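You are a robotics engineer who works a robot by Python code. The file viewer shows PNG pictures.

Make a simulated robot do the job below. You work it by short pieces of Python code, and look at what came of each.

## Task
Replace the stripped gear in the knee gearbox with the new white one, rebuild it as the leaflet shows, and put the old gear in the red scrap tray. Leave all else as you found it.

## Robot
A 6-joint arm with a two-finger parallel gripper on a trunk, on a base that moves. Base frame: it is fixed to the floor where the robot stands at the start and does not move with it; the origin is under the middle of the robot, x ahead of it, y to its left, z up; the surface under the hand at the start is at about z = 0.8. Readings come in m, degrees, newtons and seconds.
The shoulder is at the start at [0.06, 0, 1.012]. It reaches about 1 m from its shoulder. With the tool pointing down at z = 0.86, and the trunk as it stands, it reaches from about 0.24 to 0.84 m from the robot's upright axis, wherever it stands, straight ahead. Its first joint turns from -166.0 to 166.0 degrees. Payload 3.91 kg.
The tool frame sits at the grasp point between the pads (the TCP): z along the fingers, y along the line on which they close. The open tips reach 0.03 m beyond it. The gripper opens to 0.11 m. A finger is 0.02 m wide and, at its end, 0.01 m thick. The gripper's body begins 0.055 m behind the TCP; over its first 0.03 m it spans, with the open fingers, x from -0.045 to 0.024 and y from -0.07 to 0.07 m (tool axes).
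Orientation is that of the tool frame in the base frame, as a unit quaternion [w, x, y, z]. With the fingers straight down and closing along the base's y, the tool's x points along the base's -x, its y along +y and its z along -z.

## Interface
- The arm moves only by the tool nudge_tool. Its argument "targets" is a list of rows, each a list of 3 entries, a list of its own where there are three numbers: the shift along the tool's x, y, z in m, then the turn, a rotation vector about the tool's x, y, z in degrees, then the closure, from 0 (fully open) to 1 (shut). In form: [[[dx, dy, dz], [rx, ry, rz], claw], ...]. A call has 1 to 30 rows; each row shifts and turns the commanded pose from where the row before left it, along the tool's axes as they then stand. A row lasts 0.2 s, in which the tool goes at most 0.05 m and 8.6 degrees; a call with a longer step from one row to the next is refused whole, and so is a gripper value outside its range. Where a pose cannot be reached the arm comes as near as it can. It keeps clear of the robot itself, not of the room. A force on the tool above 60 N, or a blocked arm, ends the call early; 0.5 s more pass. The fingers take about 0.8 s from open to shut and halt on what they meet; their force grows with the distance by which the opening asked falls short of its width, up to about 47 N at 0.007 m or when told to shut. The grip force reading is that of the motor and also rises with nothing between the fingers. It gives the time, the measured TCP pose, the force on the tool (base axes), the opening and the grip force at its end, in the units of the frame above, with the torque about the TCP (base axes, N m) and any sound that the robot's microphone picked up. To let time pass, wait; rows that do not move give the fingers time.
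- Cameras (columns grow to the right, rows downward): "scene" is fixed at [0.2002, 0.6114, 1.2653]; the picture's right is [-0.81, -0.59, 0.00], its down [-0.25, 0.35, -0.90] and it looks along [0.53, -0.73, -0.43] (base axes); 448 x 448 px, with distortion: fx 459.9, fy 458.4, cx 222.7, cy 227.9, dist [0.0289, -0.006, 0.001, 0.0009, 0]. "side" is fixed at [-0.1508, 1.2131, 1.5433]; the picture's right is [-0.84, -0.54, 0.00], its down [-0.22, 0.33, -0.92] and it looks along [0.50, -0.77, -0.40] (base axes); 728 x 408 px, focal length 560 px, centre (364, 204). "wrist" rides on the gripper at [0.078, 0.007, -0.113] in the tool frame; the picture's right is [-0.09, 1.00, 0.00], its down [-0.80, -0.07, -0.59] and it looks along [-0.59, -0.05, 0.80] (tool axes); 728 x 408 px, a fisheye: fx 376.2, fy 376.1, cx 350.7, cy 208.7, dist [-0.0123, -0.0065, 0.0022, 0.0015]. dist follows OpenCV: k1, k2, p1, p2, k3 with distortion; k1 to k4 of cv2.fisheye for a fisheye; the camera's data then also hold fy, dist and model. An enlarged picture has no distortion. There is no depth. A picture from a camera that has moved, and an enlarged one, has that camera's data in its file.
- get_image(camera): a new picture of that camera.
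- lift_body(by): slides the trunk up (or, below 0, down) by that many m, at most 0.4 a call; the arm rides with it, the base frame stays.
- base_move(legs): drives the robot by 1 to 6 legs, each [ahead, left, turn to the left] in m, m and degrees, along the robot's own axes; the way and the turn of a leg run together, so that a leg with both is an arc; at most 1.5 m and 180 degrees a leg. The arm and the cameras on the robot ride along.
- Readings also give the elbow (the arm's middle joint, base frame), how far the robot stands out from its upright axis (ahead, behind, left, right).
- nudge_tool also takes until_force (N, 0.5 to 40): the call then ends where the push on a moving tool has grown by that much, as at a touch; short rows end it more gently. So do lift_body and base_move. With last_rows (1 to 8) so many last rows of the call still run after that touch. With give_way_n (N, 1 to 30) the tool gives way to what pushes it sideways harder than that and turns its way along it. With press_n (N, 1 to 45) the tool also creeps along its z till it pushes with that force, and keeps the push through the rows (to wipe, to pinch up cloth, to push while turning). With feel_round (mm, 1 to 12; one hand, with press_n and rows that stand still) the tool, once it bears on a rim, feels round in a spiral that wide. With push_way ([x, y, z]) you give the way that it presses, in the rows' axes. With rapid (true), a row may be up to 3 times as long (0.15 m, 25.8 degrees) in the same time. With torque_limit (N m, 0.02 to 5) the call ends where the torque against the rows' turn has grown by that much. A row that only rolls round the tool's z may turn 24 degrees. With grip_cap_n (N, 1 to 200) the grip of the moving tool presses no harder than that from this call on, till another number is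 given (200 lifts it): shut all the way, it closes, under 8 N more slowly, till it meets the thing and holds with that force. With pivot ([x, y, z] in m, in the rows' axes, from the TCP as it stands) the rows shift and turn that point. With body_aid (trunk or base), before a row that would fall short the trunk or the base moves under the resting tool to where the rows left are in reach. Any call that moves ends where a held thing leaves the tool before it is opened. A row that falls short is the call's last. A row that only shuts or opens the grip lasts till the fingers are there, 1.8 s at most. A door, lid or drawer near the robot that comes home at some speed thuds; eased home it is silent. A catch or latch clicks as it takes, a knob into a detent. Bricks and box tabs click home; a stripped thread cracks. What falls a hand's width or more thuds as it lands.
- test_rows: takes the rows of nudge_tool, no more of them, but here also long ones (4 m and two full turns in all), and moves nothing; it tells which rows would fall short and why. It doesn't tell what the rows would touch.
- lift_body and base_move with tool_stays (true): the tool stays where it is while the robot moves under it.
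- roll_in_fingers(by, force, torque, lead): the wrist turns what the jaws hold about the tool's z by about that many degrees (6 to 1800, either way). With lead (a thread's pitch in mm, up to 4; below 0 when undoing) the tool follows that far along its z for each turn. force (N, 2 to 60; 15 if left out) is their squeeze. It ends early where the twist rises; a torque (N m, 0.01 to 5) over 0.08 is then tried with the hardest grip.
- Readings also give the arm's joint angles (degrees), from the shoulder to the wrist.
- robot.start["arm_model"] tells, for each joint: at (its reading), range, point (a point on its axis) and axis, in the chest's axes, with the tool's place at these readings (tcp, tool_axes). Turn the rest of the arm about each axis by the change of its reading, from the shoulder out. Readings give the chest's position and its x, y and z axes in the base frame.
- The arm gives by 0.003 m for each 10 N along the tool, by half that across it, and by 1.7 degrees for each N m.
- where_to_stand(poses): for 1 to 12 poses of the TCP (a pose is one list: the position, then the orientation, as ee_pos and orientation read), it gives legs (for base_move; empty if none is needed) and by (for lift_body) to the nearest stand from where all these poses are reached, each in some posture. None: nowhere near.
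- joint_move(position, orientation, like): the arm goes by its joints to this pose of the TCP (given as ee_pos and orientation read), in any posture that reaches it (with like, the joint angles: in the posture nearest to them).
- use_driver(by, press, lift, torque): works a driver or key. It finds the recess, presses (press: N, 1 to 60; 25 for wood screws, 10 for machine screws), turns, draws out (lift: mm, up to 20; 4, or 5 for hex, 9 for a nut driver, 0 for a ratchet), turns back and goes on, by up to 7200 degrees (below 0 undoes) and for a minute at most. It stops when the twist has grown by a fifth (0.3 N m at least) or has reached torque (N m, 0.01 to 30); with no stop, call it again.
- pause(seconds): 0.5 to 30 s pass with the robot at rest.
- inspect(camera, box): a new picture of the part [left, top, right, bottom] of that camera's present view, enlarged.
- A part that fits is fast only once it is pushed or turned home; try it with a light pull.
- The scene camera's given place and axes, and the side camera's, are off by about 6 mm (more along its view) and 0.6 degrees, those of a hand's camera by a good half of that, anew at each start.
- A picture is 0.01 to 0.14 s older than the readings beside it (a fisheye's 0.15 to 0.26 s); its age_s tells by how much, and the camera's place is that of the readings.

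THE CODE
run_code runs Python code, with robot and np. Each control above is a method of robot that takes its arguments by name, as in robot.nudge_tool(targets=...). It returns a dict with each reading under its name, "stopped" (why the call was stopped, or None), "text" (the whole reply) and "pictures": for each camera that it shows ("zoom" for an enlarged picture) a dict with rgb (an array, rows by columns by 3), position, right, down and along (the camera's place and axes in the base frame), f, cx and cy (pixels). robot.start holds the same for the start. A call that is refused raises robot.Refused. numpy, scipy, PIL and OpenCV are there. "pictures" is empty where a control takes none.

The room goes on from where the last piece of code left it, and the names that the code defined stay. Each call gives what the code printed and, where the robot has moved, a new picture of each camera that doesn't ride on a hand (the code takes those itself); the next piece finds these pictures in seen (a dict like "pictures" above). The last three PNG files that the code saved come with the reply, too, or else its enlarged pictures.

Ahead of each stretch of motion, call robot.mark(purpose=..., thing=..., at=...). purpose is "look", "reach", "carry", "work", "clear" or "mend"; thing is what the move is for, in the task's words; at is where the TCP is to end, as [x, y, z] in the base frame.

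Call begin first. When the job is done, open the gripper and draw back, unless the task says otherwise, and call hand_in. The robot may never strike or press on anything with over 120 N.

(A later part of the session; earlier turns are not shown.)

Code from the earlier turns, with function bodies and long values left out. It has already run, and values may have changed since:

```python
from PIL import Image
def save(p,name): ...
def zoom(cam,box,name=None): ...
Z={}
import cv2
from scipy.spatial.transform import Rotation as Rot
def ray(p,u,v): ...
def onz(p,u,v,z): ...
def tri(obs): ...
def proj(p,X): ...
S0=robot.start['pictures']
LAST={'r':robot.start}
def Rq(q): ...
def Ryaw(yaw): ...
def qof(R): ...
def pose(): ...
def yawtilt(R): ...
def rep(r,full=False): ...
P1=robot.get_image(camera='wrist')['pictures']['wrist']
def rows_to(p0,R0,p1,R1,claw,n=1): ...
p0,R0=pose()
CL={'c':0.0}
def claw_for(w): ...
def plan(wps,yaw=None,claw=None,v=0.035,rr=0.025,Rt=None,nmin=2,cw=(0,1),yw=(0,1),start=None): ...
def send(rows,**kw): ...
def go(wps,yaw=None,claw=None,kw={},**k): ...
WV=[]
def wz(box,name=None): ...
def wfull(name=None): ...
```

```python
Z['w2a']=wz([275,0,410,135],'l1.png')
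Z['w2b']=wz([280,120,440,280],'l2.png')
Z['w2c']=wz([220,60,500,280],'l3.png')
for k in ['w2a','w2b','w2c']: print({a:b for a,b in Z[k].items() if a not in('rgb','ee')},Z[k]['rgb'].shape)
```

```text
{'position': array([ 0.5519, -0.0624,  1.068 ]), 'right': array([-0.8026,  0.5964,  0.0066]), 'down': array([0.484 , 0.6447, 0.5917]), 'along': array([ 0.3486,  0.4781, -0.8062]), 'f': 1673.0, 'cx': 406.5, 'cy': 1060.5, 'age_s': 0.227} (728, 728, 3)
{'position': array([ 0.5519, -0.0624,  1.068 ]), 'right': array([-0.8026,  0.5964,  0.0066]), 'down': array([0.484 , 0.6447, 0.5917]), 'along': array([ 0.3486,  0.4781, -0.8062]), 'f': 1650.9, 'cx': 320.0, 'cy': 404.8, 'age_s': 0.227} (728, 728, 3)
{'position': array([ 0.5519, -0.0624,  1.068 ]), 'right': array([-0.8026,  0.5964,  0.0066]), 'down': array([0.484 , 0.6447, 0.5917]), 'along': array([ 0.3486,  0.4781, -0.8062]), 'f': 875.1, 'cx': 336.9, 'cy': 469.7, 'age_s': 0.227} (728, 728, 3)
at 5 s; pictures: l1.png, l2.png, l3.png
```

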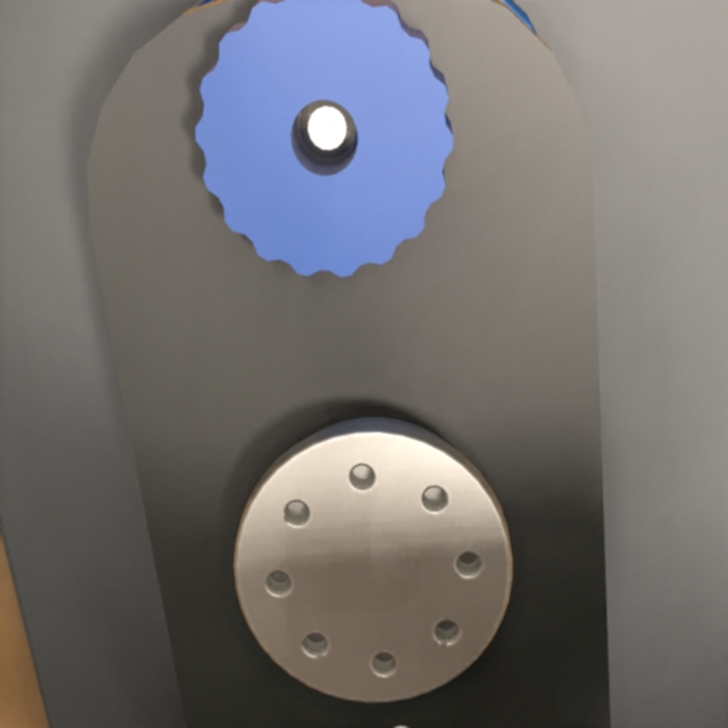

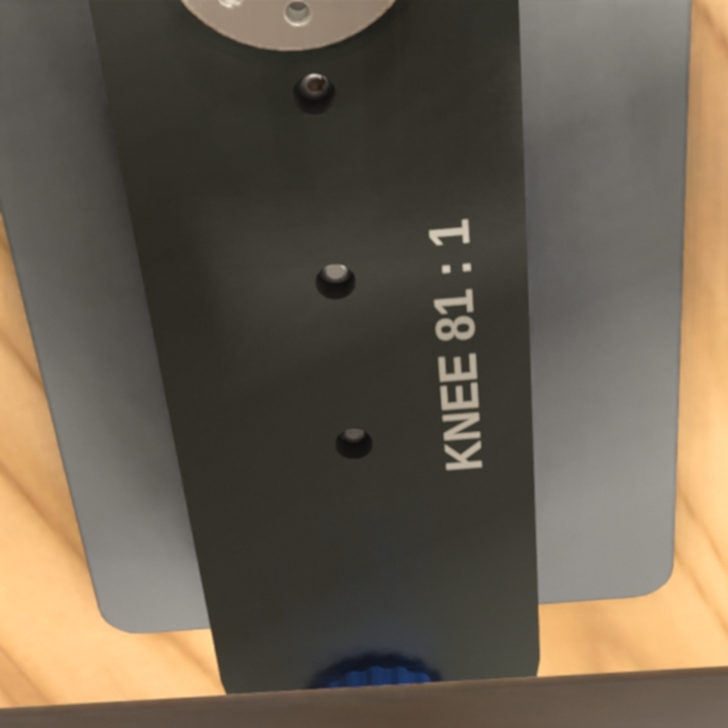

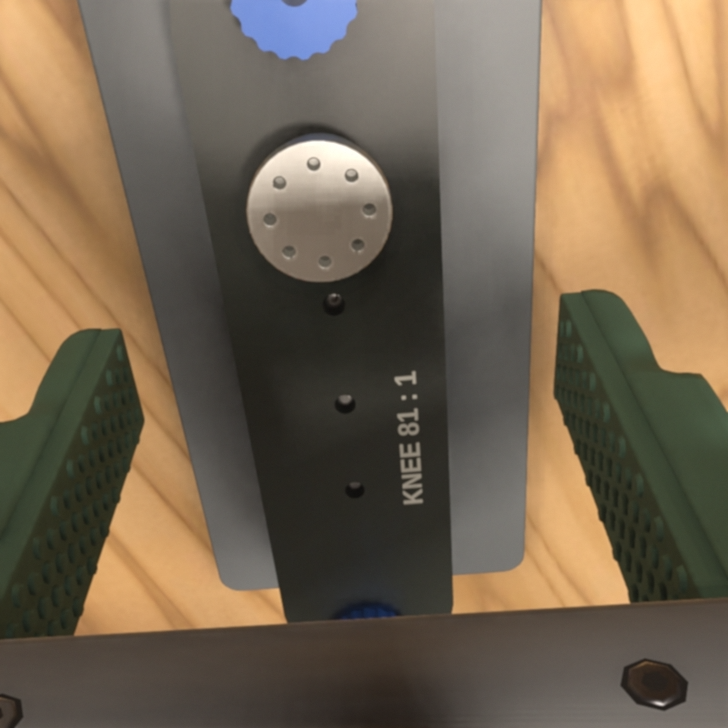

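```python
from scipy.optimize import least_squares
def camname(p):
    if 'ee' in p: return 'wrist'
    return 'scene' if abs(p['position'][0]-0.2002)<1e-3 else 'side'
CAL={'wrist':np.zeros(6),'scene':np.zeros(6),'side':np.zeros(6)}
def corr(p,cal=None,dp=None):
    cal=CAL if cal is None else cal
    c=cal[camname(p)]
    A=np.stack([p['right'],p['down'],p['along']],1)
    U,_,Vt=np.linalg.svd(A);A=U@Vt
    pos=np.array(p['position'])+A@c[:3]
    A=A@Rot.from_rotvec(c[3:]).as_matrix()
    if dp is not None:
        Rd=Rot.from_rotvec(dp[3:]);e=p['ee'][0]
        pos=e+dp[:3]+Rd.apply(pos-e);A=Rd.as_matrix()@A
    q={k:v for k,v in p.items()}
    q.update(position=pos,right=A[:,0],down=A[:,1],along=A[:,2]);return q
OBS=[]  # (point, picture, u, v, sigma px)
def ob(n,p,u,v,s=1.5): OBS.append((n,p,u,v,s))
h=lambda x:(x-0.5)/2
ob('A',Z['s1'],h(270.5),h(358));ob('A',Z['d1'],h(348),h(378.5));ob('A',Z['w0'],348,488)
ob('B',Z['s2'],h(1559-896),h(219));ob('B',Z['d1'],h(1095),h(218));ob('B',Z['w1'],304,531);ob('B',Z['w2a'],324.5,137)
ob('hub',Z['s2'],h(1297.1-896),h(256));ob('hub',Z['d1'],h(931.6),h(241.3));ob('hub',Z['w0'],187,408,2);ob('hub',Z['w1'],495.5,624.7);ob('hub',Z['w2a'],373.3,572)
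ob('h1',Z['s1'],h(667),h(361));ob('h1',Z['d1'],h(582),h(383));ob('h1',Z['w0'],267,442);ob('h1',Z['w2b'],353.5,443)
ob('h2',Z['s1'],h(861),h(319));ob('h2',Z['d1'],h(700),h(357));ob('h2',Z['w0'],233,426);ob('h2',Z['w2b'],335.5,281)
ob('h3',Z['s2'],h(1111-896),h(397));ob('h3',Z['d1'],h(816),h(332));ob('h3',Z['w2b'],314.5,93)
ob('wg',Z['d2'],h(447),h(560));ob('wg',Z['w0'],664,465,3)
TOOLOBS=[] # (picture, point in tool frame, u, v, sigma)
w=0.0698/2
TOOLOBS+=[(Z['w2c'],[0.009,-w,0.03],121,329,8),(Z['w2c'],[-0.009,-w,0.03],144,418,8),(Z['w2c'],[0.009,w,0.03],561,294,8),(Z['w2c'],[-0.009,w,0.03],555,395,8)]
PT={}
def BA(verbose=True,usetool=True,extra=None,sp=0.0003,sr=0.1):
    names=sorted({o[0] for o in OBS})
    for n in names:
        if n not in PT: PT[n]=tri([(corr(o[1]),o[2],o[3]) for o in OBS if o[0]==n])[0]
    keyf=lambda p:tuple(np.round(p['ee'][0],4))
    keys=sorted({keyf(o[1]) for o in OBS if 'ee' in o[1]})
    x0=np.r_[CAL['wrist'],CAL['scene'],CAL['side'],np.concatenate([PT[n] for n in names]),np.zeros(6*len(keys))]
    def unpack(x):
        cal={'wrist':x[:6],'scene':x[6:12],'side':x[12:18]}
        pts={n:x[18+3*i:21+3*i] for i,n in enumerate(names)}
        k0=18+3*len(names);dps={k:x[k0+6*i:k0+6*i+6] for i,k in enumerate(keys)}
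        return cal,pts,dps
    def res(x):
        cal,pts,dps=unpack(x);R=[];cache={}
        for n,p,u,v,s in OBS:
            if id(p) not in cache: cache[id(p)]=corr(p,cal,dps[keyf(p)] if 'ee' in p else None)
            R+=list((proj(cache[id(p)],pts[n])[0]-[u,v])/s)
        if usetool:
            for p,X,u,v,s in TOOLOBS:
                R+=list((proj(corr(p,cal),p['ee'][0]+p['ee'][1].apply(X))[0]-[u,v])/s)
        R+=list(x[:3]/0.003)+list(x[3:6]/np.radians(0.35))
        for k in (6,12): R+=list(x[k:k+3]/np.array([0.005,0.005,0.009]))+list(x[k+3:k+6]/np.radians(0.6))
        for d in dps.values(): R+=list(d[:3]/sp)+list(d[3:]/np.radians(sr))
        if extra: R+=list(extra(pts))
        return np.array(R)
    s=least_squares(res,x0,x_scale=1e-3)
    cal,pts,dps=unpack(s.x);CAL.update(cal);PT.update(pts)
    C=np.linalg.inv(s.jac.T@s.jac);sd=np.sqrt(np.diag(C))
    if verbose:
        print('cost',s.cost*2,len(s.fun)-len(s.x))
        for i,k in enumerate(['wrist','scene','side']): print(k,(cal[k][:3]*1000).round(2),np.degrees(cal[k][3:]).round(2),'sd',(sd[6*i:6*i+3]*1000).round(1))
        for i,n in enumerate(names): print(n,pts[n],(sd[18+3*i:21+3*i]*1000).round(2))
        rr=s.fun[:2*len(OBS)].reshape(-1,2)
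        for o,e in zip(OBS,rr):
            if np.abs(e).max()>1.5: print('  big',o[0],camname(o[1]),e.round(1))
    return s
def extra(p):
    return [(p['A'][2]-p['B'][2])/0.0003,(p['h1'][2]-p['h2'][2])/0.0002,(p['h3'][2]-p['h2'][2])/0.0002]
s=BA(usetool=False,extra=extra)
for p,X,u,v,s_ in TOOLOBS: print(proj(corr(p),p['ee'][0]+p['ee'][1].apply(X))[0],u,v)
s=BA(extra=extra)
for p,X,u,v,s_ in TOOLOBS: print(proj(corr(p),p['ee'][0]+p['ee'][1].apply(X))[0],u,v)
d=PT['A']-PT['B'];print(np.linalg.norm(d),np.degrees(np.arctan2(d[1],d[0])))
for n in ['hub','h3','h2','h1','A']: print(n,(PT[n]-PT['B'])[:2]@d[:2]/np.linalg.norm(d[:2]),np.cross(d/np.linalg.norm(d),PT[n]-PT['B'])[2])
```

```text
cost 19.28213253237274 32
wrist [-2.82  1.84  2.27] [-0.06 -0.19  0.01] sd [1.2 2.1 2.4]
scene [ 2.33 -2.4  14.23] [0.34 0.25 0.34] sd [4.3 4.3 4.8]
side [-0.13 -1.49 -3.23] [0.43 0.18 0.25] sd [4.8 4.8 7.9]
A [0.6762 0.1191 0.8754] [1.63 1.53 3.39]
B [ 0.5768 -0.0461  0.8755] [1.07 1.04 3.39]
h1 [0.6461 0.0692 0.8614] [1.36 1.25 3.39]
h2 [0.6306 0.0434 0.8614] [1.28 1.17 3.39]
h3 [0.615  0.0175 0.8614] [1.2 1.1 3.4]
hub [ 0.5995 -0.0084  0.8787] [1.15 1.05 3.38]
wg [0.7355 0.4019 0.8247] [2.68 2.51 3.77]
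  big hub wrist [-2.3  1.9]
[157.2095 322.9921] 121 329
[177.1152 407.8518] 144 418
[551.1955 290.7752] 561 294
[545.8708 379.7028] 555 395
cost 43.25221498204555 40
wrist [-1.6  -0.17  8.14] [ 0.12  0.02 -0.17] sd [0.8 1.1 1.6]
scene [ 2.71 -0.79 18.05] [0.04 0.18 0.1 ] sd [4.3 4.3 4.6]
side [ 0.46 -0.9   1.37] [0.25 0.15 0.04] sd [4.7 4.7 7.6]
A [0.6747 0.1208 0.8703] [1.23 1.38 2.18]
B [ 0.5764 -0.0443  0.8704] [0.81 0.7  2.18]
h1 [0.6448 0.0709 0.8561] [0.97 1.08 2.17]
h2 [0.6295 0.045  0.8561] [0.92 0.97 2.17]
h3 [0.614  0.0192 0.8562] [0.87 0.87 2.17]
hub [ 0.5988 -0.0066  0.8735] [0.84 0.78 2.17]
wg [0.7328 0.4033 0.8198] [2.21 2.41 2.66]
  big hub wrist [-2.2  2. ]
[140.2229 331.1477] 121 329
[161.4753 418.7783] 144 418
[549.4177 299.411 ] 561 294
[543.6035 391.1318] 555 395
0.19214434513550407 59.24228650343015
hub 0.04380921496699494 8.996246669843236e-05
h3 0.0738205838140283 0.00016204853848623274
h2 0.10386265229781581 0.0001121167151199795
h1 0.1339095055936656 0.0001011063515698532
A 0.19214431222219508 0.0
at 5 s; pictures: none, as the robot has not moved
```

```python
s=BA(usetool=False,extra=extra,verbose=False)
def tool_ray(p,u,v,c=True):
    o,d=ray(corr(p) if c else p,u,v);e,R=p['ee']
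    return R.inv().apply(o-e),R.inv().apply(d)
def on_toolz(p,u,v,z,c=True):
    o,d=tool_ray(p,u,v,c);return o+d*(z-o[2])/d[2]
P1=dict(P1);P1['ee']=Z['w1']['ee']
for c in (False,True):
  for z in (0.03,):
    print(c,z)
    for p,u,v in [(Z['w2c'],121,329),(Z['w2c'],144,418),(Z['w2c'],561,294),(Z['w2c'],555,395),(Z['w1'],491,340),(Z['w1'],469,503),(P1,221,155),(P1,230,187),(P1,485,135)]:
        print(on_toolz(p,u,v,z,c)*1000)
a=wz([225,135,295,205]);b=wz([425,122,495,192]);Z['fl']=a;Z['fr']=b
Image.fromarray(np.hstack([a['rgb'],b['rgb']])).save('l1.png')
Z['s3']=zoom('scene',[205,165,280,240]);Z['d3']=zoom('side',[340,165,408,233])
print(Z['d3']['rgb'].shape)
Image.fromarray(Z['s3']['rgb']).resize((896,896),Image.LANCZOS).save('l2.png')
save(Z['d3'],'l3.png')
e,R=pose()
for k in ('s3','d3'):
    print(k,[proj(corr(Z[k]),e+R.apply([x,y,0.03]))[0]*(2 if k=='s3' else 1) for y in (0.0449,0.0349,-0.0349) for x in (-0.01,0.01)])
```

```text
False 0.03
[ 10.7403 -38.2333  30.    ]
[ -8.4368 -38.2653  30.    ]
[10.6352 40.3907 30.    ]
[-10.2172  40.5792  30.    ]
[ 8.3315 58.9927 30.    ]
[-10.1756  59.1587  30.    ]
[  8.6515 -57.205   30.    ]
[ -8.4964 -57.4854  30.    ]
[ 8.0347 59.1148 30.    ]
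True 0.03
[  8.4035 -41.6322  30.    ]
[-10.7101 -41.7094  30.    ]
[ 8.2326 36.6409 30.    ]
[-12.5213  36.7895  30.    ]
[ 5.9311 55.1166 30.    ]
[-12.4821  55.2487  30.    ]
[  6.3439 -60.5614  30.    ]
[-10.7526 -60.8845  30.    ]
[ 5.6358 55.2373 30.    ]
(408, 728, 3)
s3 [array([497.3124, 911.7374]), array([628.6732, 885.9717]), array([466.2084, 882.1638]), array([596.4064, 856.9513]), array([266.9664, 692.7252]), array([389.5597, 670.9156])]
d3 [array([380.039 , 297.8477]), array([419.4495, 289.8194]), array([370.0235, 289.8318]), array([409.2721, 281.8889]), array([303.0501, 236.2293]), array([341.2007, 228.8454])]
at 5 s; pictures: l1.png, l2.png, l3.png
```

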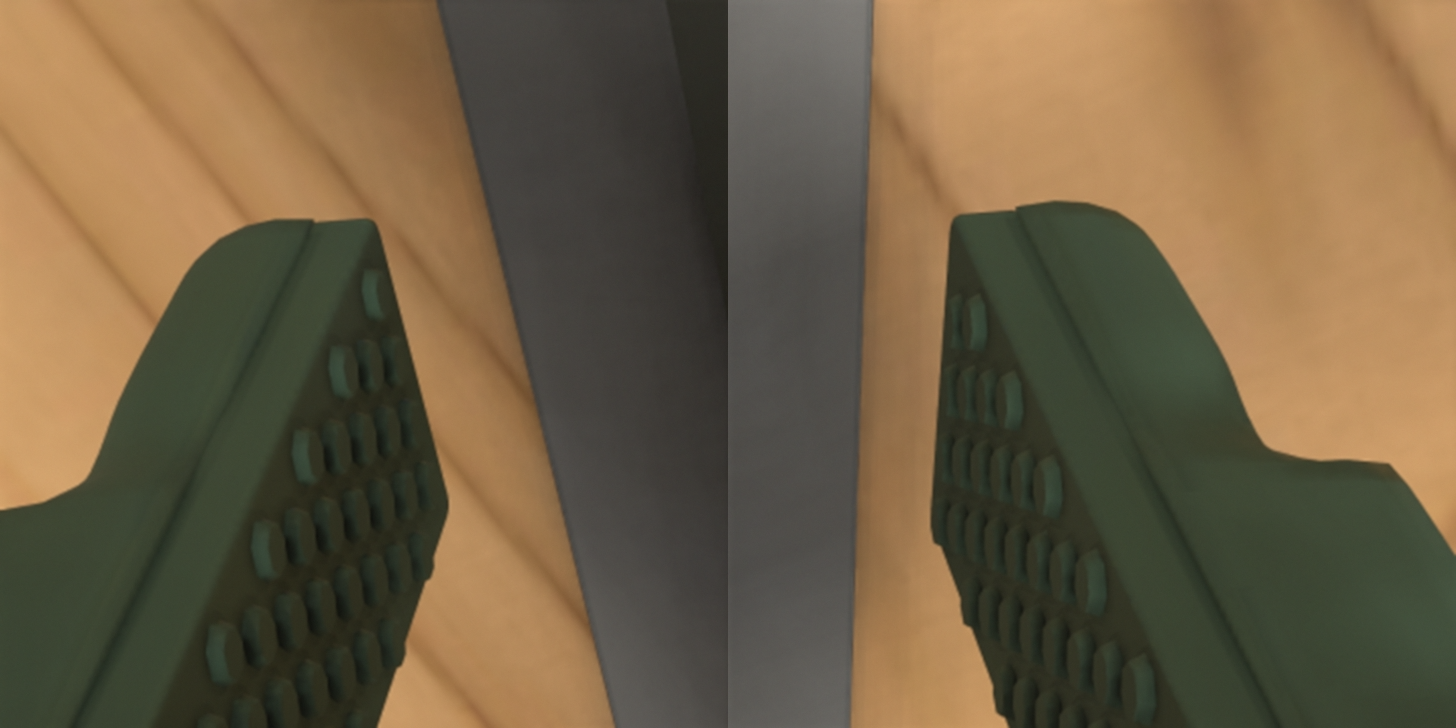

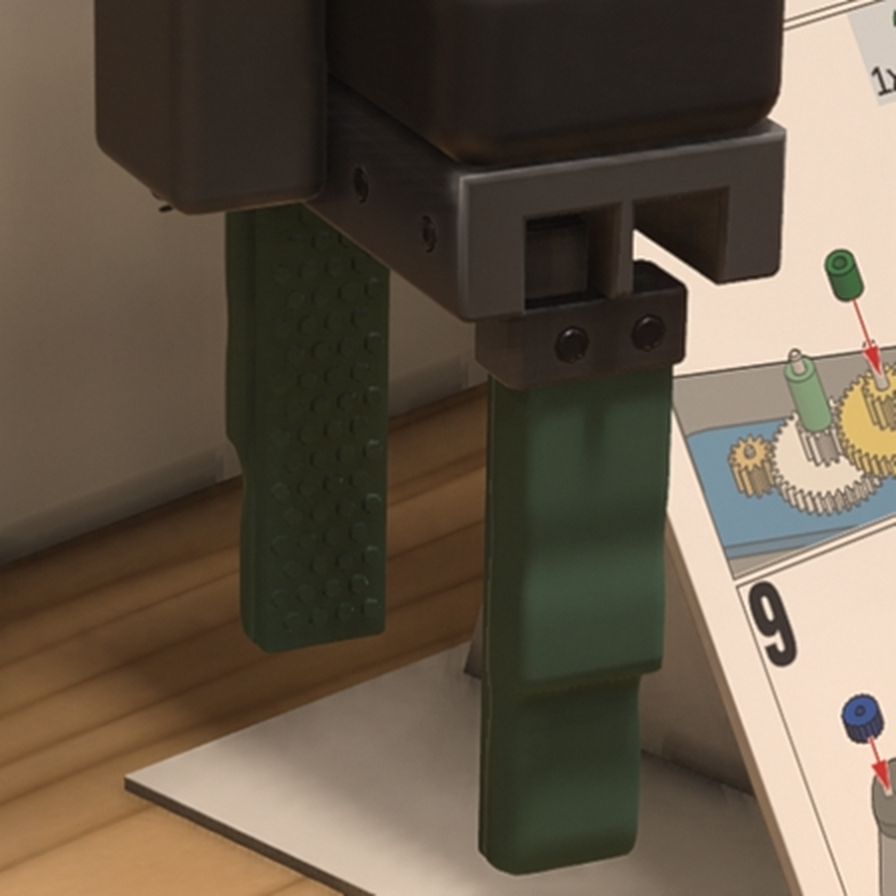

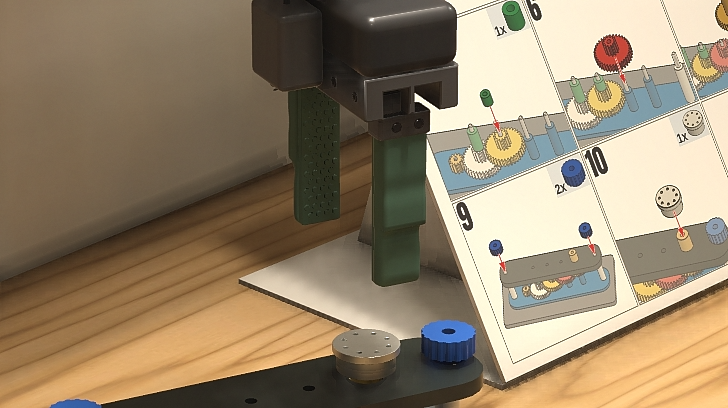

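```python
rep(robot.pause(seconds=0.5))
Z['w3a']=wz([275,0,410,135],'l1.png')
Z['w3b']=wz([280,120,440,280],'l2.png')
Z['w3c']=wz([220,60,500,280],'l3.png')
for k in 'abc':
    a=cv2.cvtColor(Z['w2'+k]['rgb'],cv2.COLOR_RGB2GRAY).astype(np.float32);b=cv2.cvtColor(Z['w3'+k]['rgb'],cv2.COLOR_RGB2GRAY).astype(np.float32)
    print(cv2.phaseCorrelate(a,b),Z['w3'+k]['position'],Z['w3'+k]['age_s'])
```

```text
t 5.2 pos [0.5994 0.003  0.9559] yaw 58.31 tilt [-0.01  0.26] F [-0.2, 0.4, -0.8] T [-0.02, -0.01, 0.0] w 0.0698 g 0.1 stop None
    mean force: [0.04, 0.13, 0.04]
((-0.8098179102098015, -9.056607808288732), 0.9878666186264018) [ 0.5518 -0.0612  1.0673] 0.204
((-0.8765827239752184, -8.74216094383462), 0.9034246420056397) [ 0.5518 -0.0612  1.0673] 0.204
((1.3428835377913515, 5.280219690797196), 0.023823685144052916) [ 0.5518 -0.0612  1.0673] 0.204
at 5 s; pictures: scene, side, l1.png, l2.png, l3.png
```

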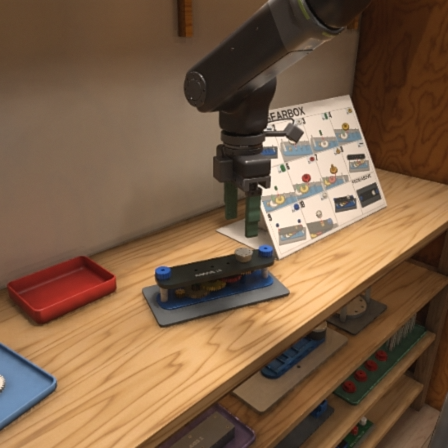

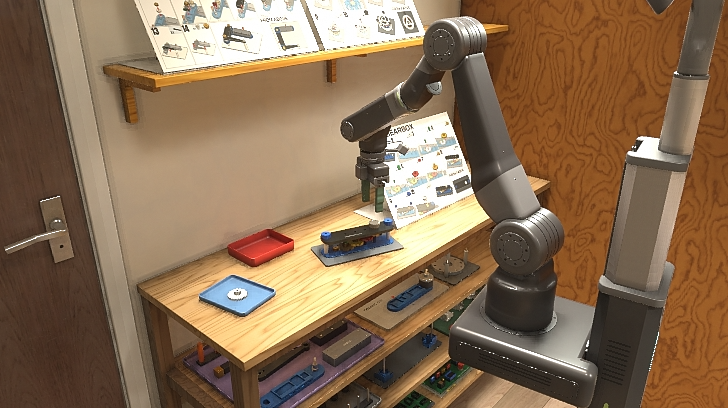

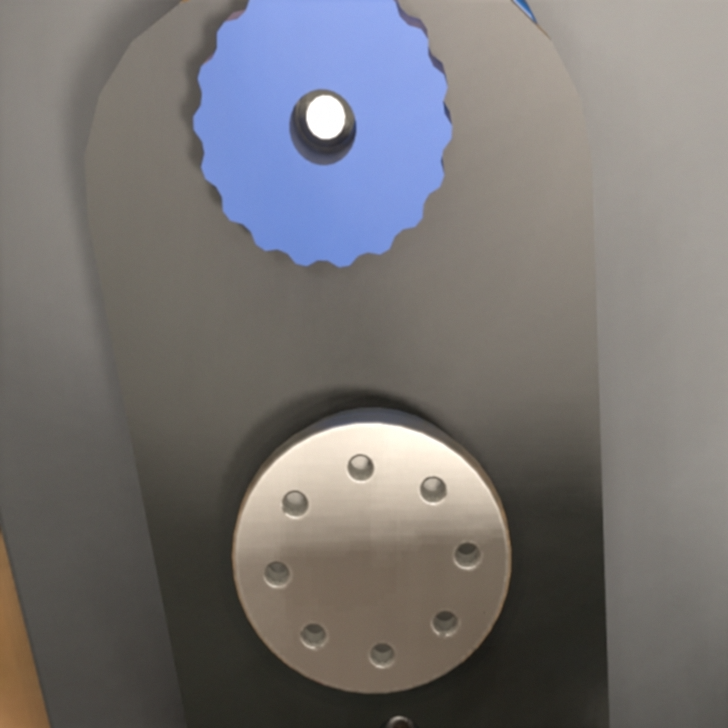

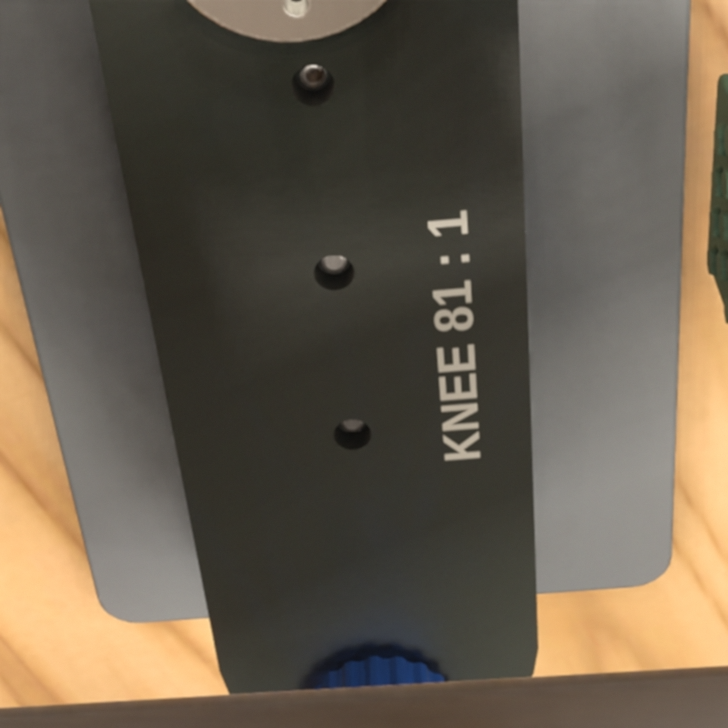

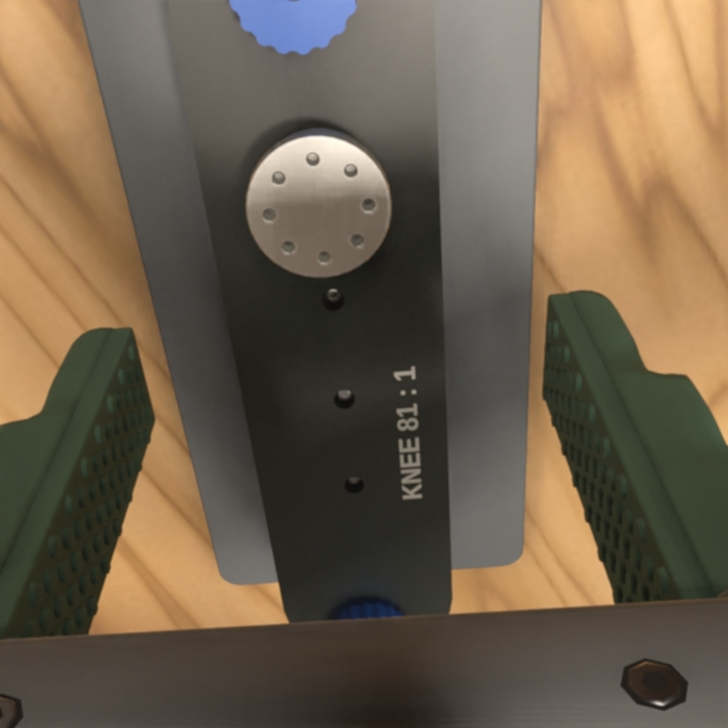

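```python
a=wz([230,135,300,205]);b=wz([420,122,490,192]);Z['fl']=a;Z['fr']=b
Image.fromarray(np.hstack([a['rgb'],b['rgb']])).save('l1.png')
Z['s3']=zoom('scene',[210,195,285,270]);Z['d3']=zoom('side',[315,185,436,253])
Image.fromarray(Z['s3']['rgb']).resize((1344,1344),Image.BICUBIC).save('l2.png')
Image.fromarray(Z['d3']['rgb']).resize((1456,816),Image.BICUBIC).save('l3.png')
```

```text
at 5 s; pictures: l1.png, l2.png, l3.png
```

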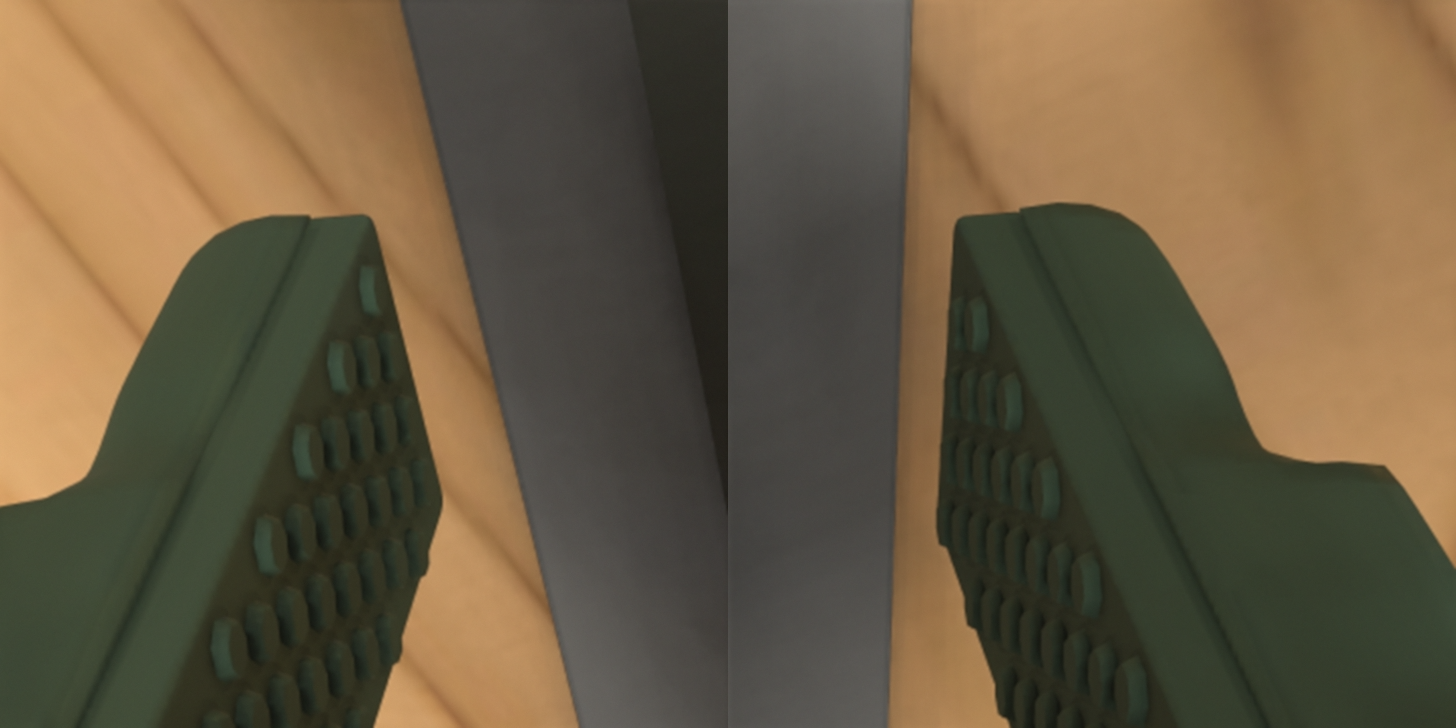

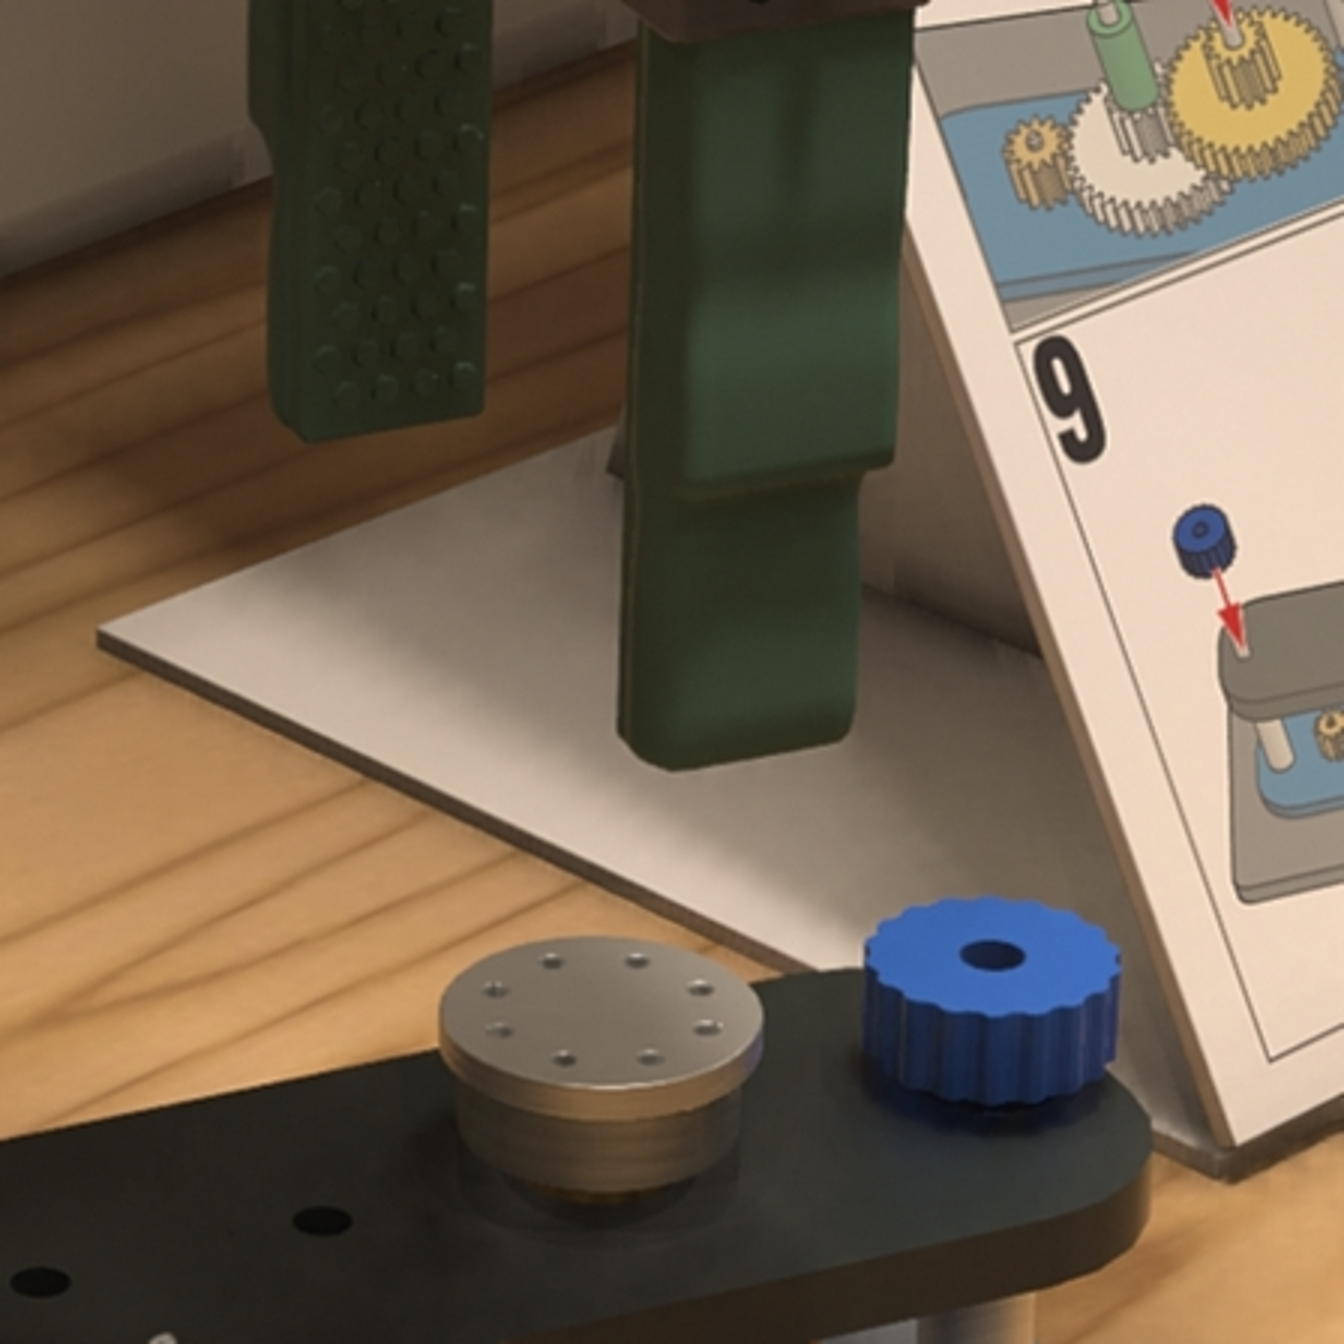

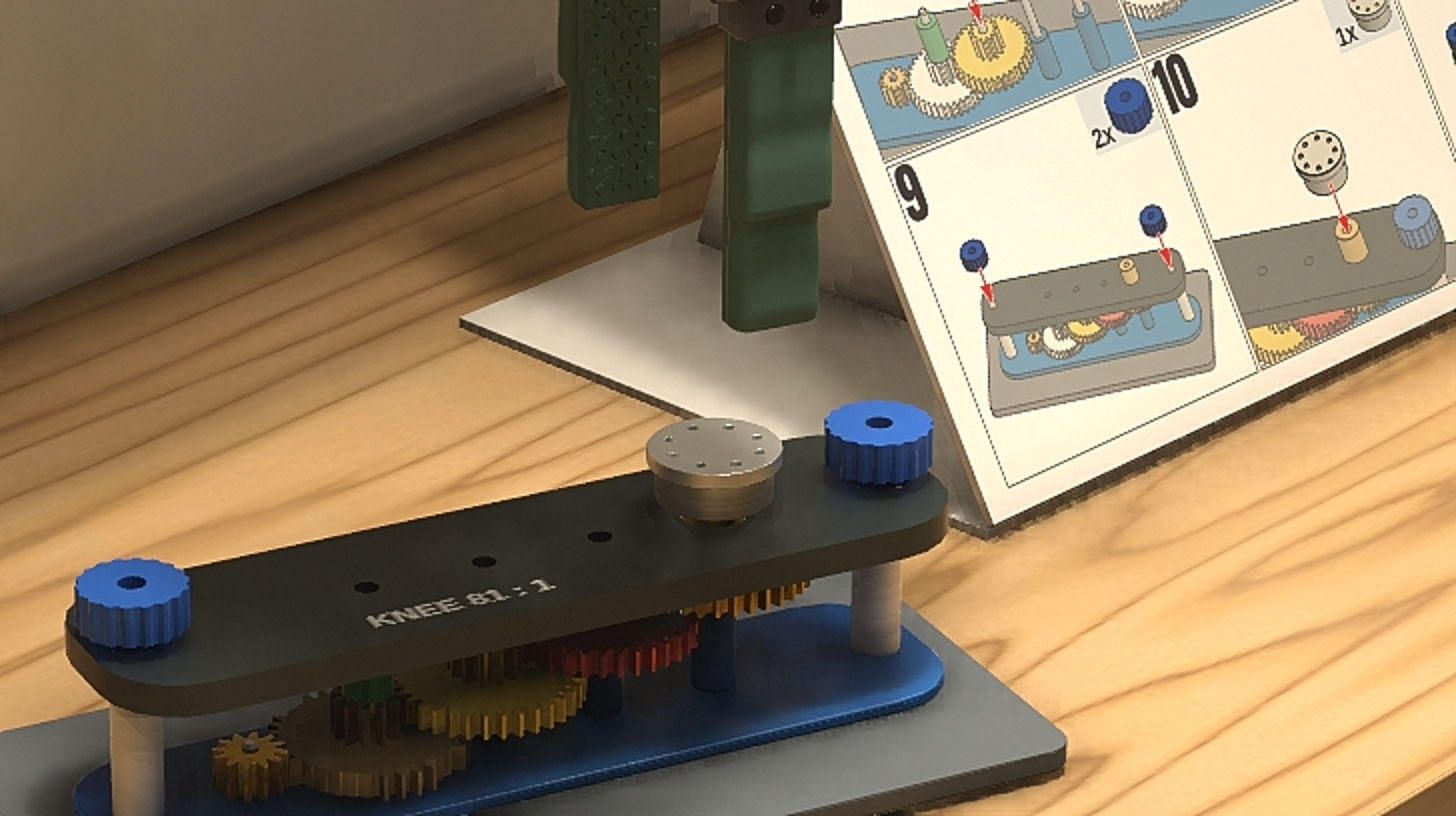

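```python
OBS[:]=[o for o in OBS if not any(o[1] is Z[k] for k in ('w2a','w2b','w2c'))]
OBS[:]=[(n,p,u,v,(5 if p is Z['w1'] else s)) for n,p,u,v,s in OBS]
ob('B',Z['w3a'],323,126.5);ob('hub',Z['w3a'],371.7,563)
ob('h1',Z['w3b'],352.3,434);ob('h2',Z['w3b'],334.3,272);ob('h3',Z['w3b'],313.3,84)
t3=lambda x:(x-1)/3
EE3=pose()
FOBS=[(Z['fl'],EE3,1,-1,0.0698,374,215,3),(Z['fl'],EE3,-1,-1,0.0698,443,505,5),(Z['fr'],EE3,1,1,0.0698,229,218,3),(Z['fr'],EE3,-1,1,0.0698,209,525,5),
 (Z['w1'],Z['w1']['ee'],1,1,0.1101,491,340,3),(Z['w1'],Z['w1']['ee'],-1,1,0.1101,469,503,4),(P1,P1['ee'],1,-1,0.1101,221,155,1),
 (Z['s3'],EE3,-1,-1,0.0698,t3(306),t3(444),1.5),(Z['s3'],EE3,1,-1,0.0698,t3(485),t3(415),1.5),(Z['s3'],EE3,-1,1,0.0698,t3(617),t3(738),2),
 (Z['d3'],EE3,-1,-1,0.0698,h(586),h(209),1.5),(Z['d3'],EE3,1,-1,0.0698,h(659),h(197),1.5),(Z['d3'],EE3,-1,1,0.0698,h(723),h(320),2)]
FG=np.array([0.0095,0.0005,0.027])
def BA(verbose=True,extra=None,sp=0.0004,sr=0.18):
    names=sorted({o[0] for o in OBS})
    for n in names:
        if n not in PT: PT[n]=tri([(corr(o[1]),o[2],o[3]) for o in OBS if o[0]==n])[0]
    kf=lambda e:tuple(np.round(e[0],4))
    keys=sorted({kf(o[1]['ee']) for o in OBS if 'ee' in o[1]}|{kf(f[1]) for f in FOBS})
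    x0=np.r_[CAL['wrist'],CAL['scene'],CAL['side'],FG,np.concatenate([PT[n] for n in names]),np.zeros(6*len(keys))]
    def unpack(x):
        cal={'wrist':x[:6],'scene':x[6:12],'side':x[12:18]}
        pts={n:x[21+3*i:24+3*i] for i,n in enumerate(names)}
        k0=21+3*len(names);dps={k:x[k0+6*i:k0+6*i+6] for i,k in enumerate(keys)}
        return cal,pts,dps
    def res(x):
        cal,pts,dps=unpack(x);R=[];cache={}
        def cp(p):
            if id(p) not in cache: cache[id(p)]=corr(p,cal,dps.get(kf(p['ee'])) if 'ee' in p else None)
            return cache[id(p)]
        for n,p,u,v,s in OBS: R+=list((proj(cp(p),pts[n])[0]-[u,v])/s)
        for p,e,sx,sy,w,u,v,s in FOBS:
            d=dps[kf(e)];X=e[0]+d[:3]+(Rot.from_rotvec(d[3:])*e[1]).apply([sx*x[18],sy*(w/2+x[19]),x[20]])
            R+=list((proj(cp(p),X)[0]-[u,v])/s)
        R+=list(x[:3]/0.003)+list(x[3:6]/np.radians(0.35))+[(x[20]-0.03)/0.004]
        for k in (6,12): R+=list(x[k:k+3]/np.array([0.005,0.005,0.009]))+list(x[k+3:k+6]/np.radians(0.6))
        for d in dps.values(): R+=list(d[:3]/sp)+list(d[3:]/np.radians(sr))
        if extra: R+=list(extra(pts))
        return np.array(R)
    s=least_squares(res,x0,x_scale=1e-3)
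    cal,pts,dps=unpack(s.x);CAL.update(cal);PT.update(pts);FG[:]=s.x[18:21]
    C=np.linalg.inv(s.jac.T@s.jac);sd=np.sqrt(np.diag(C))
    if verbose:
        print('cost',s.cost*2,len(s.fun)-len(s.x),'finger',FG*1000,(sd[18:21]*1000).round(2))
        for i,k in enumerate(['wrist','scene','side']): print(k,(cal[k][:3]*1000).round(2),np.degrees(cal[k][3:]).round(2),'sd',(sd[6*i:6*i+3]*1000).round(1))
        for i,n in enumerate(names): print(n,pts[n],(sd[21+3*i:24+3*i]*1000).round(2))
        rr=s.fun[:2*(len(OBS)+len(FOBS))].reshape(-1,2)
        for i,e in enumerate(rr):
            if np.abs(e).max()>1.8: print('  big',i,OBS[i][0] if i<len(OBS) else 'finger',e.round(1))
    return s
s=BA(extra=extra)
d=PT['A']-PT['B'];print(np.linalg.norm(d),np.degrees(np.arctan2(d[1],d[0])))
for n in ['hub','h3','h2','h1','A']: print(n,(PT[n]-PT['B'])[:2]@d[:2]/np.linalg.norm(d[:2]),np.cross(d/np.linalg.norm(d),PT[n]-PT['B'])[2])
def zat(p,u,v,xy):
    o,d=ray(corr(p),u,v);t=(np.array(xy[:2])-o[:2])@d[:2]/(d[:2]@d[:2]);return o+t*d
cd=np.array(PT['hub'][:2])-np.array([0.2,0.611]);cd/=np.linalg.norm(cd)
print('hub dia',np.linalg.norm(onz(corr(Z['w3a']),233,558,PT['hub'][2])-onz(corr(Z['w3a']),511,558,PT['hub'][2])))
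print('nut dia',np.linalg.norm(onz(corr(Z['w3a']),193,124,PT['B'][2])-onz(corr(Z['w3a']),452,124,PT['B'][2])),'hole',np.linalg.norm(onz(corr(Z['w3a']),290,126,PT['B'][2])-onz(corr(Z['w3a']),356,126,PT['B'][2])))
print('flange bottom',zat(Z['s3'],t3(600),t3(1116),PT['hub'][:2]-cd*0.0157),'hub bottom',zat(Z['s3'],t3(600),t3(1193),PT['hub'][:2]-cd*0.0135),'nut bottom',zat(Z['s3'],t3(992),t3(1104),PT['B'][:2]-cd*0.0128))
print('plate w',onz(corr(Z['w3b']),139,272,PT['h2'][2]),onz(corr(Z['w3b']),527,272,PT['h2'][2]))
```

```text
cost 35.493175699980554 56 finger [ 9.6111  0.9528 27.4757] [0.12 0.24 2.35]
wrist [-0.92  0.22  2.83] [-0.04 -0.14 -0.1 ] sd [0.6 1.4 1.9]
scene [ 0.44 -1.83 13.95] [0.18 0.36 0.24] sd [3.7 3.8 4.2]
side [-0.18 -1.05 -4.85] [0.35 0.18 0.16] sd [4.6 4.6 7.3]
A [0.6748 0.1212 0.8736] [1.02 0.94 2.52]
B [ 0.5756 -0.0443  0.8736] [0.5  0.53 2.51]
h1 [0.6448 0.0713 0.8596] [0.7  0.69 2.52]
h2 [0.6293 0.0454 0.8596] [0.63 0.61 2.51]
h3 [0.6137 0.0195 0.8596] [0.57 0.55 2.51]
hub [ 0.5982 -0.0064  0.8768] [0.5  0.49 2.49]
wg [0.7339 0.4039 0.8227] [2.15 1.98 3.01]
  big 8 hub [-2.4  1.8]
  big 29 finger [ 1.4 -2.5]
0.19292726545876998 59.04931860603635
hub 0.044076129903858736 0.00012123901721608488
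h3 0.07424846558103794 0.000121457077266858
h2 0.10447128232375939 8.155712865742099e-05
h1 0.13471970699157662 8.362883674390559e-05
A 0.19292725838950353 0.0
hub dia 0.03191838590335935
nut dia 0.026099000887609896 hole 0.0066549113945793895
flange bottom [0.5897 0.0068 0.8735] hub bottom [0.5908 0.0049 0.8637] nut bottom [ 0.5688 -0.0334  0.8635]
plate w [0.6521 0.0281 0.8596] [0.6064 0.062  0.8596]
at 5 s; pictures: none, as the robot has not moved
```

```python
EST={'p':np.array([0.59925,0.0028,0.9558]),'R':Rot.from_rotvec(np.radians([0.05,0.05,0]))*Ryaw(58.35)}
def est(): return EST['p'].copy(),EST['R']
def meas(): return pose()
def upd(r,gp=0.5,gr=0.3):
    p,R=np.array(r['ee_pos']),Rq(r['orientation'])
    e=p-EST['p'];er=(R*EST['R'].inv()).as_rotvec()
    if np.linalg.norm(e)>0.002: gp=1
    if np.degrees(np.linalg.norm(er))>1.0: gr=1
    EST['p']=EST['p']+gp*e;EST['R']=Rot.from_rotvec(gr*er)*EST['R']
    return e,er
def send(rows,gp=0.5,gr=0.3,**kw):
    r=robot.nudge_tool(targets=rows,**kw);CL['c']=rows[-1][2]
    for s_,t_,c_ in rows:
        EST['p']=EST['p']+EST['R'].apply(s_);EST['R']=EST['R']*Rot.from_rotvec(np.radians(t_))
    rep(r)
    e,er=upd(r,1 if r['stopped'] else gp,gr)
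    print('    err mm',(e*1000).round(2),'deg',np.degrees(er).round(2))
    return r
def still(n=2,c=None): return [[[0,0,0],[0,0,0],CL['c'] if c is None else c]]*n
def go(wps,yaw=None,claw=None,settle=0,kw={},**k):
    if np.ndim(wps)==1: wps=[wps]
    rows=plan(wps,yaw,claw,start=est(),**k)
    rows=rows+still(min(settle,30-len(rows)),rows[-1][2])
    return send(rows,**kw)
YAW=59.05
U=np.array([np.cos(np.radians(YAW)),np.sin(np.radians(YAW)),0]);N=np.array([-U[1],U[0],0]);UP=np.array([0,0,1.])
def at(xy,z): return np.array([xy[0],xy[1],z])
r=go([at(PT['hub'],0.925),at(PT['hub'],0.8925)],yaw=YAW,claw=claw_for(0.046),settle=3,v=0.02,cw=(0,0.6),yw=(0,0.5))
Z['w4']=wz([270,60,440,230],'l1.png')
Z['s4']=zoom('scene',[210,215,285,290]);Image.fromarray(Z['s4']['rgb']).resize((896,896),Image.BICUBIC).save('l2.png')
print(proj(corr(Z['w4']),PT['hub']),proj(corr(Z['w4']),PT['B']))
```

```text
t 7.5 pos [ 0.5976 -0.0047  0.8927] yaw 58.98 tilt [0.26 0.01] F [-0.5, -0.1, -0.1] T [-0.03, 0.01, -0.03] w 0.0457 g 0.1 stop None
    mean force: [-0.06, -0.16, -0.12]
    joints allow a turn about the tool's z of: [240.0, -100.0]
    err mm [-0.57  1.69  0.2 ] deg [ 0.01 -0.26 -0.07]
[[343.3648 517.7256]] [[294.4086  48.85  ]]
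at 8 s; pictures: scene, side, l1.png, l2.png
```

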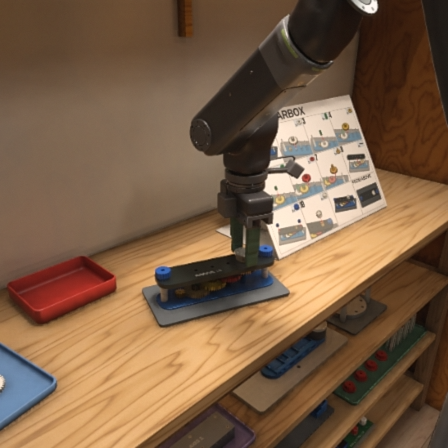

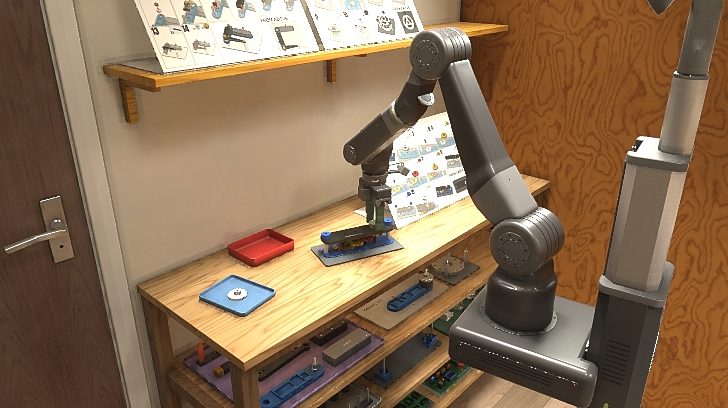

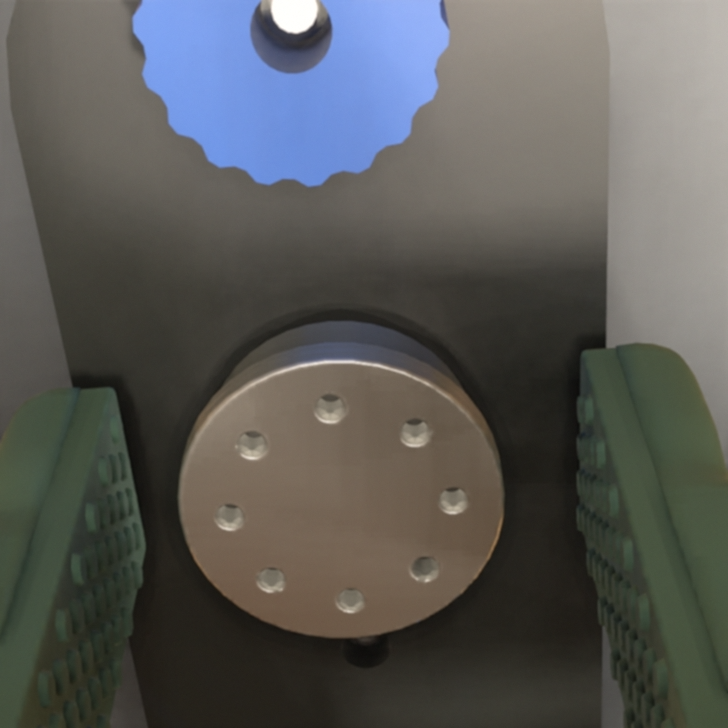

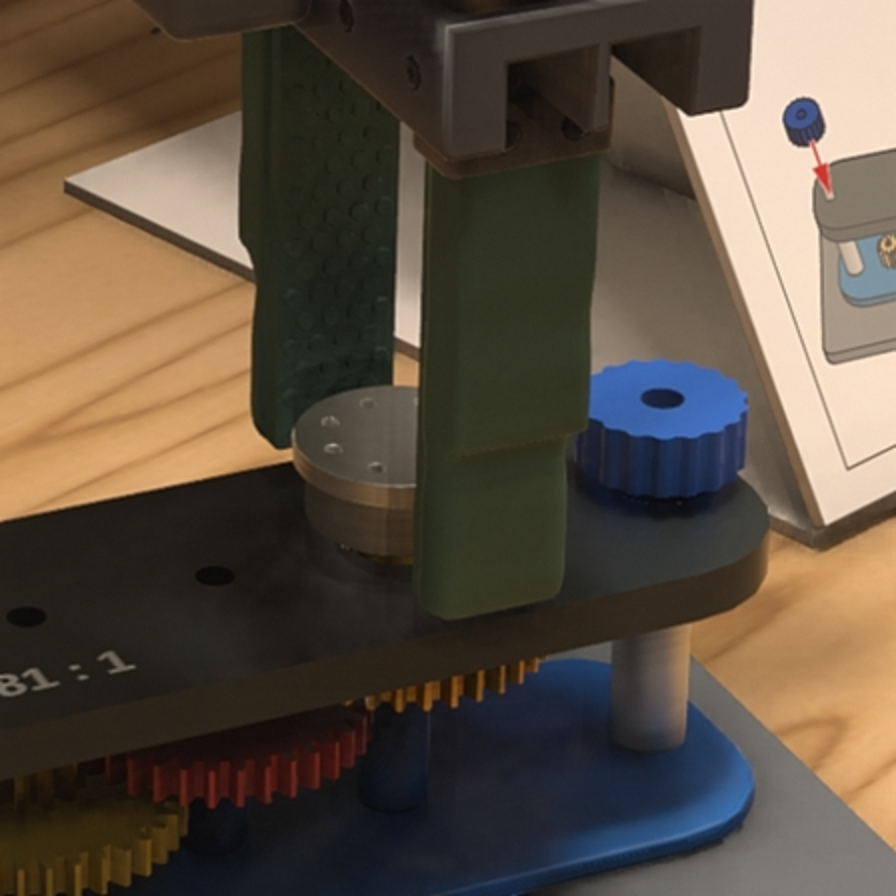

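```python
ob('hub',Z['w4'],340,508);ob('B',Z['w4'],291.5,30)
EE4=pose()
FOBS+=[(Z['w4'],EE4,1,-1,0.0457,115,388,1.5),(Z['w4'],EE4,-1,-1,0.0457,146,547,3),(Z['w4'],EE4,1,1,0.0457,582,351,1.5),
 (Z['s4'],EE4,-1,-1,0.0457,h(277),h(451),1.5),(Z['s4'],EE4,-1,1,0.0457,h(415),h(597),2)]
s=BA(extra=extra)
def intool(p,u,v,z):
    X=onz(corr(p),u,v,z);e,R=p['ee'];return R.inv().apply(X-e)
print(intool(Z['w4'],340,508,PT['hub'][2])*1000)
print(robot.pause.__doc__)
```

```text
cost 202.07002923174804 70 finger [ 9.7906  1.1936 27.8926] [0.1  0.17 2.3 ]
wrist [-0.4   1.54  2.35] [ 0.24 -0.28 -0.23] sd [0.5 1.4 1.9]
scene [ 1.71 -0.62 12.4 ] [0.24 0.26 0.37] sd [3.6 3.7 3.8]
side [-0.28 -0.62 -8.76] [0.35 0.19 0.19] sd [4.6 4.6 6.8]
A [0.6755 0.121  0.8727] [0.87 0.82 2.39]
B [ 0.5755 -0.0447  0.8727] [0.35 0.36 2.39]
h1 [0.6451 0.0713 0.8588] [0.55 0.55 2.39]
h2 [0.6295 0.0454 0.8588] [0.48 0.47 2.38]
h3 [0.6139 0.0194 0.8588] [0.42 0.42 2.39]
hub [ 0.5983 -0.0064  0.8763] [0.34 0.35 2.37]
wg [0.7352 0.4042 0.8213] [1.95 1.85 2.79]
  big 8 hub [-2.4  1.7]
  big 27 finger [-1.4 -4.3]
  big 28 finger [-0.2 -2.5]
  big 29 finger [-1.1 -3.6]
  big 30 finger [-0.4 -2.6]
  big 31 finger [ 0.8 -5. ]
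  big 33 finger [ 1.2 -3.4]
  big 40 finger [0.9 5.5]
  big 41 finger [0.6 2.6]
  big 42 finger [1.2 6.1]
  big 43 finger [-2.2 -0.2]
  big 44 finger [-1.9 -0.7]
[ 1.3641 -1.4715 16.4163]
None
at 8 s; pictures: none, as the robot has not moved
```

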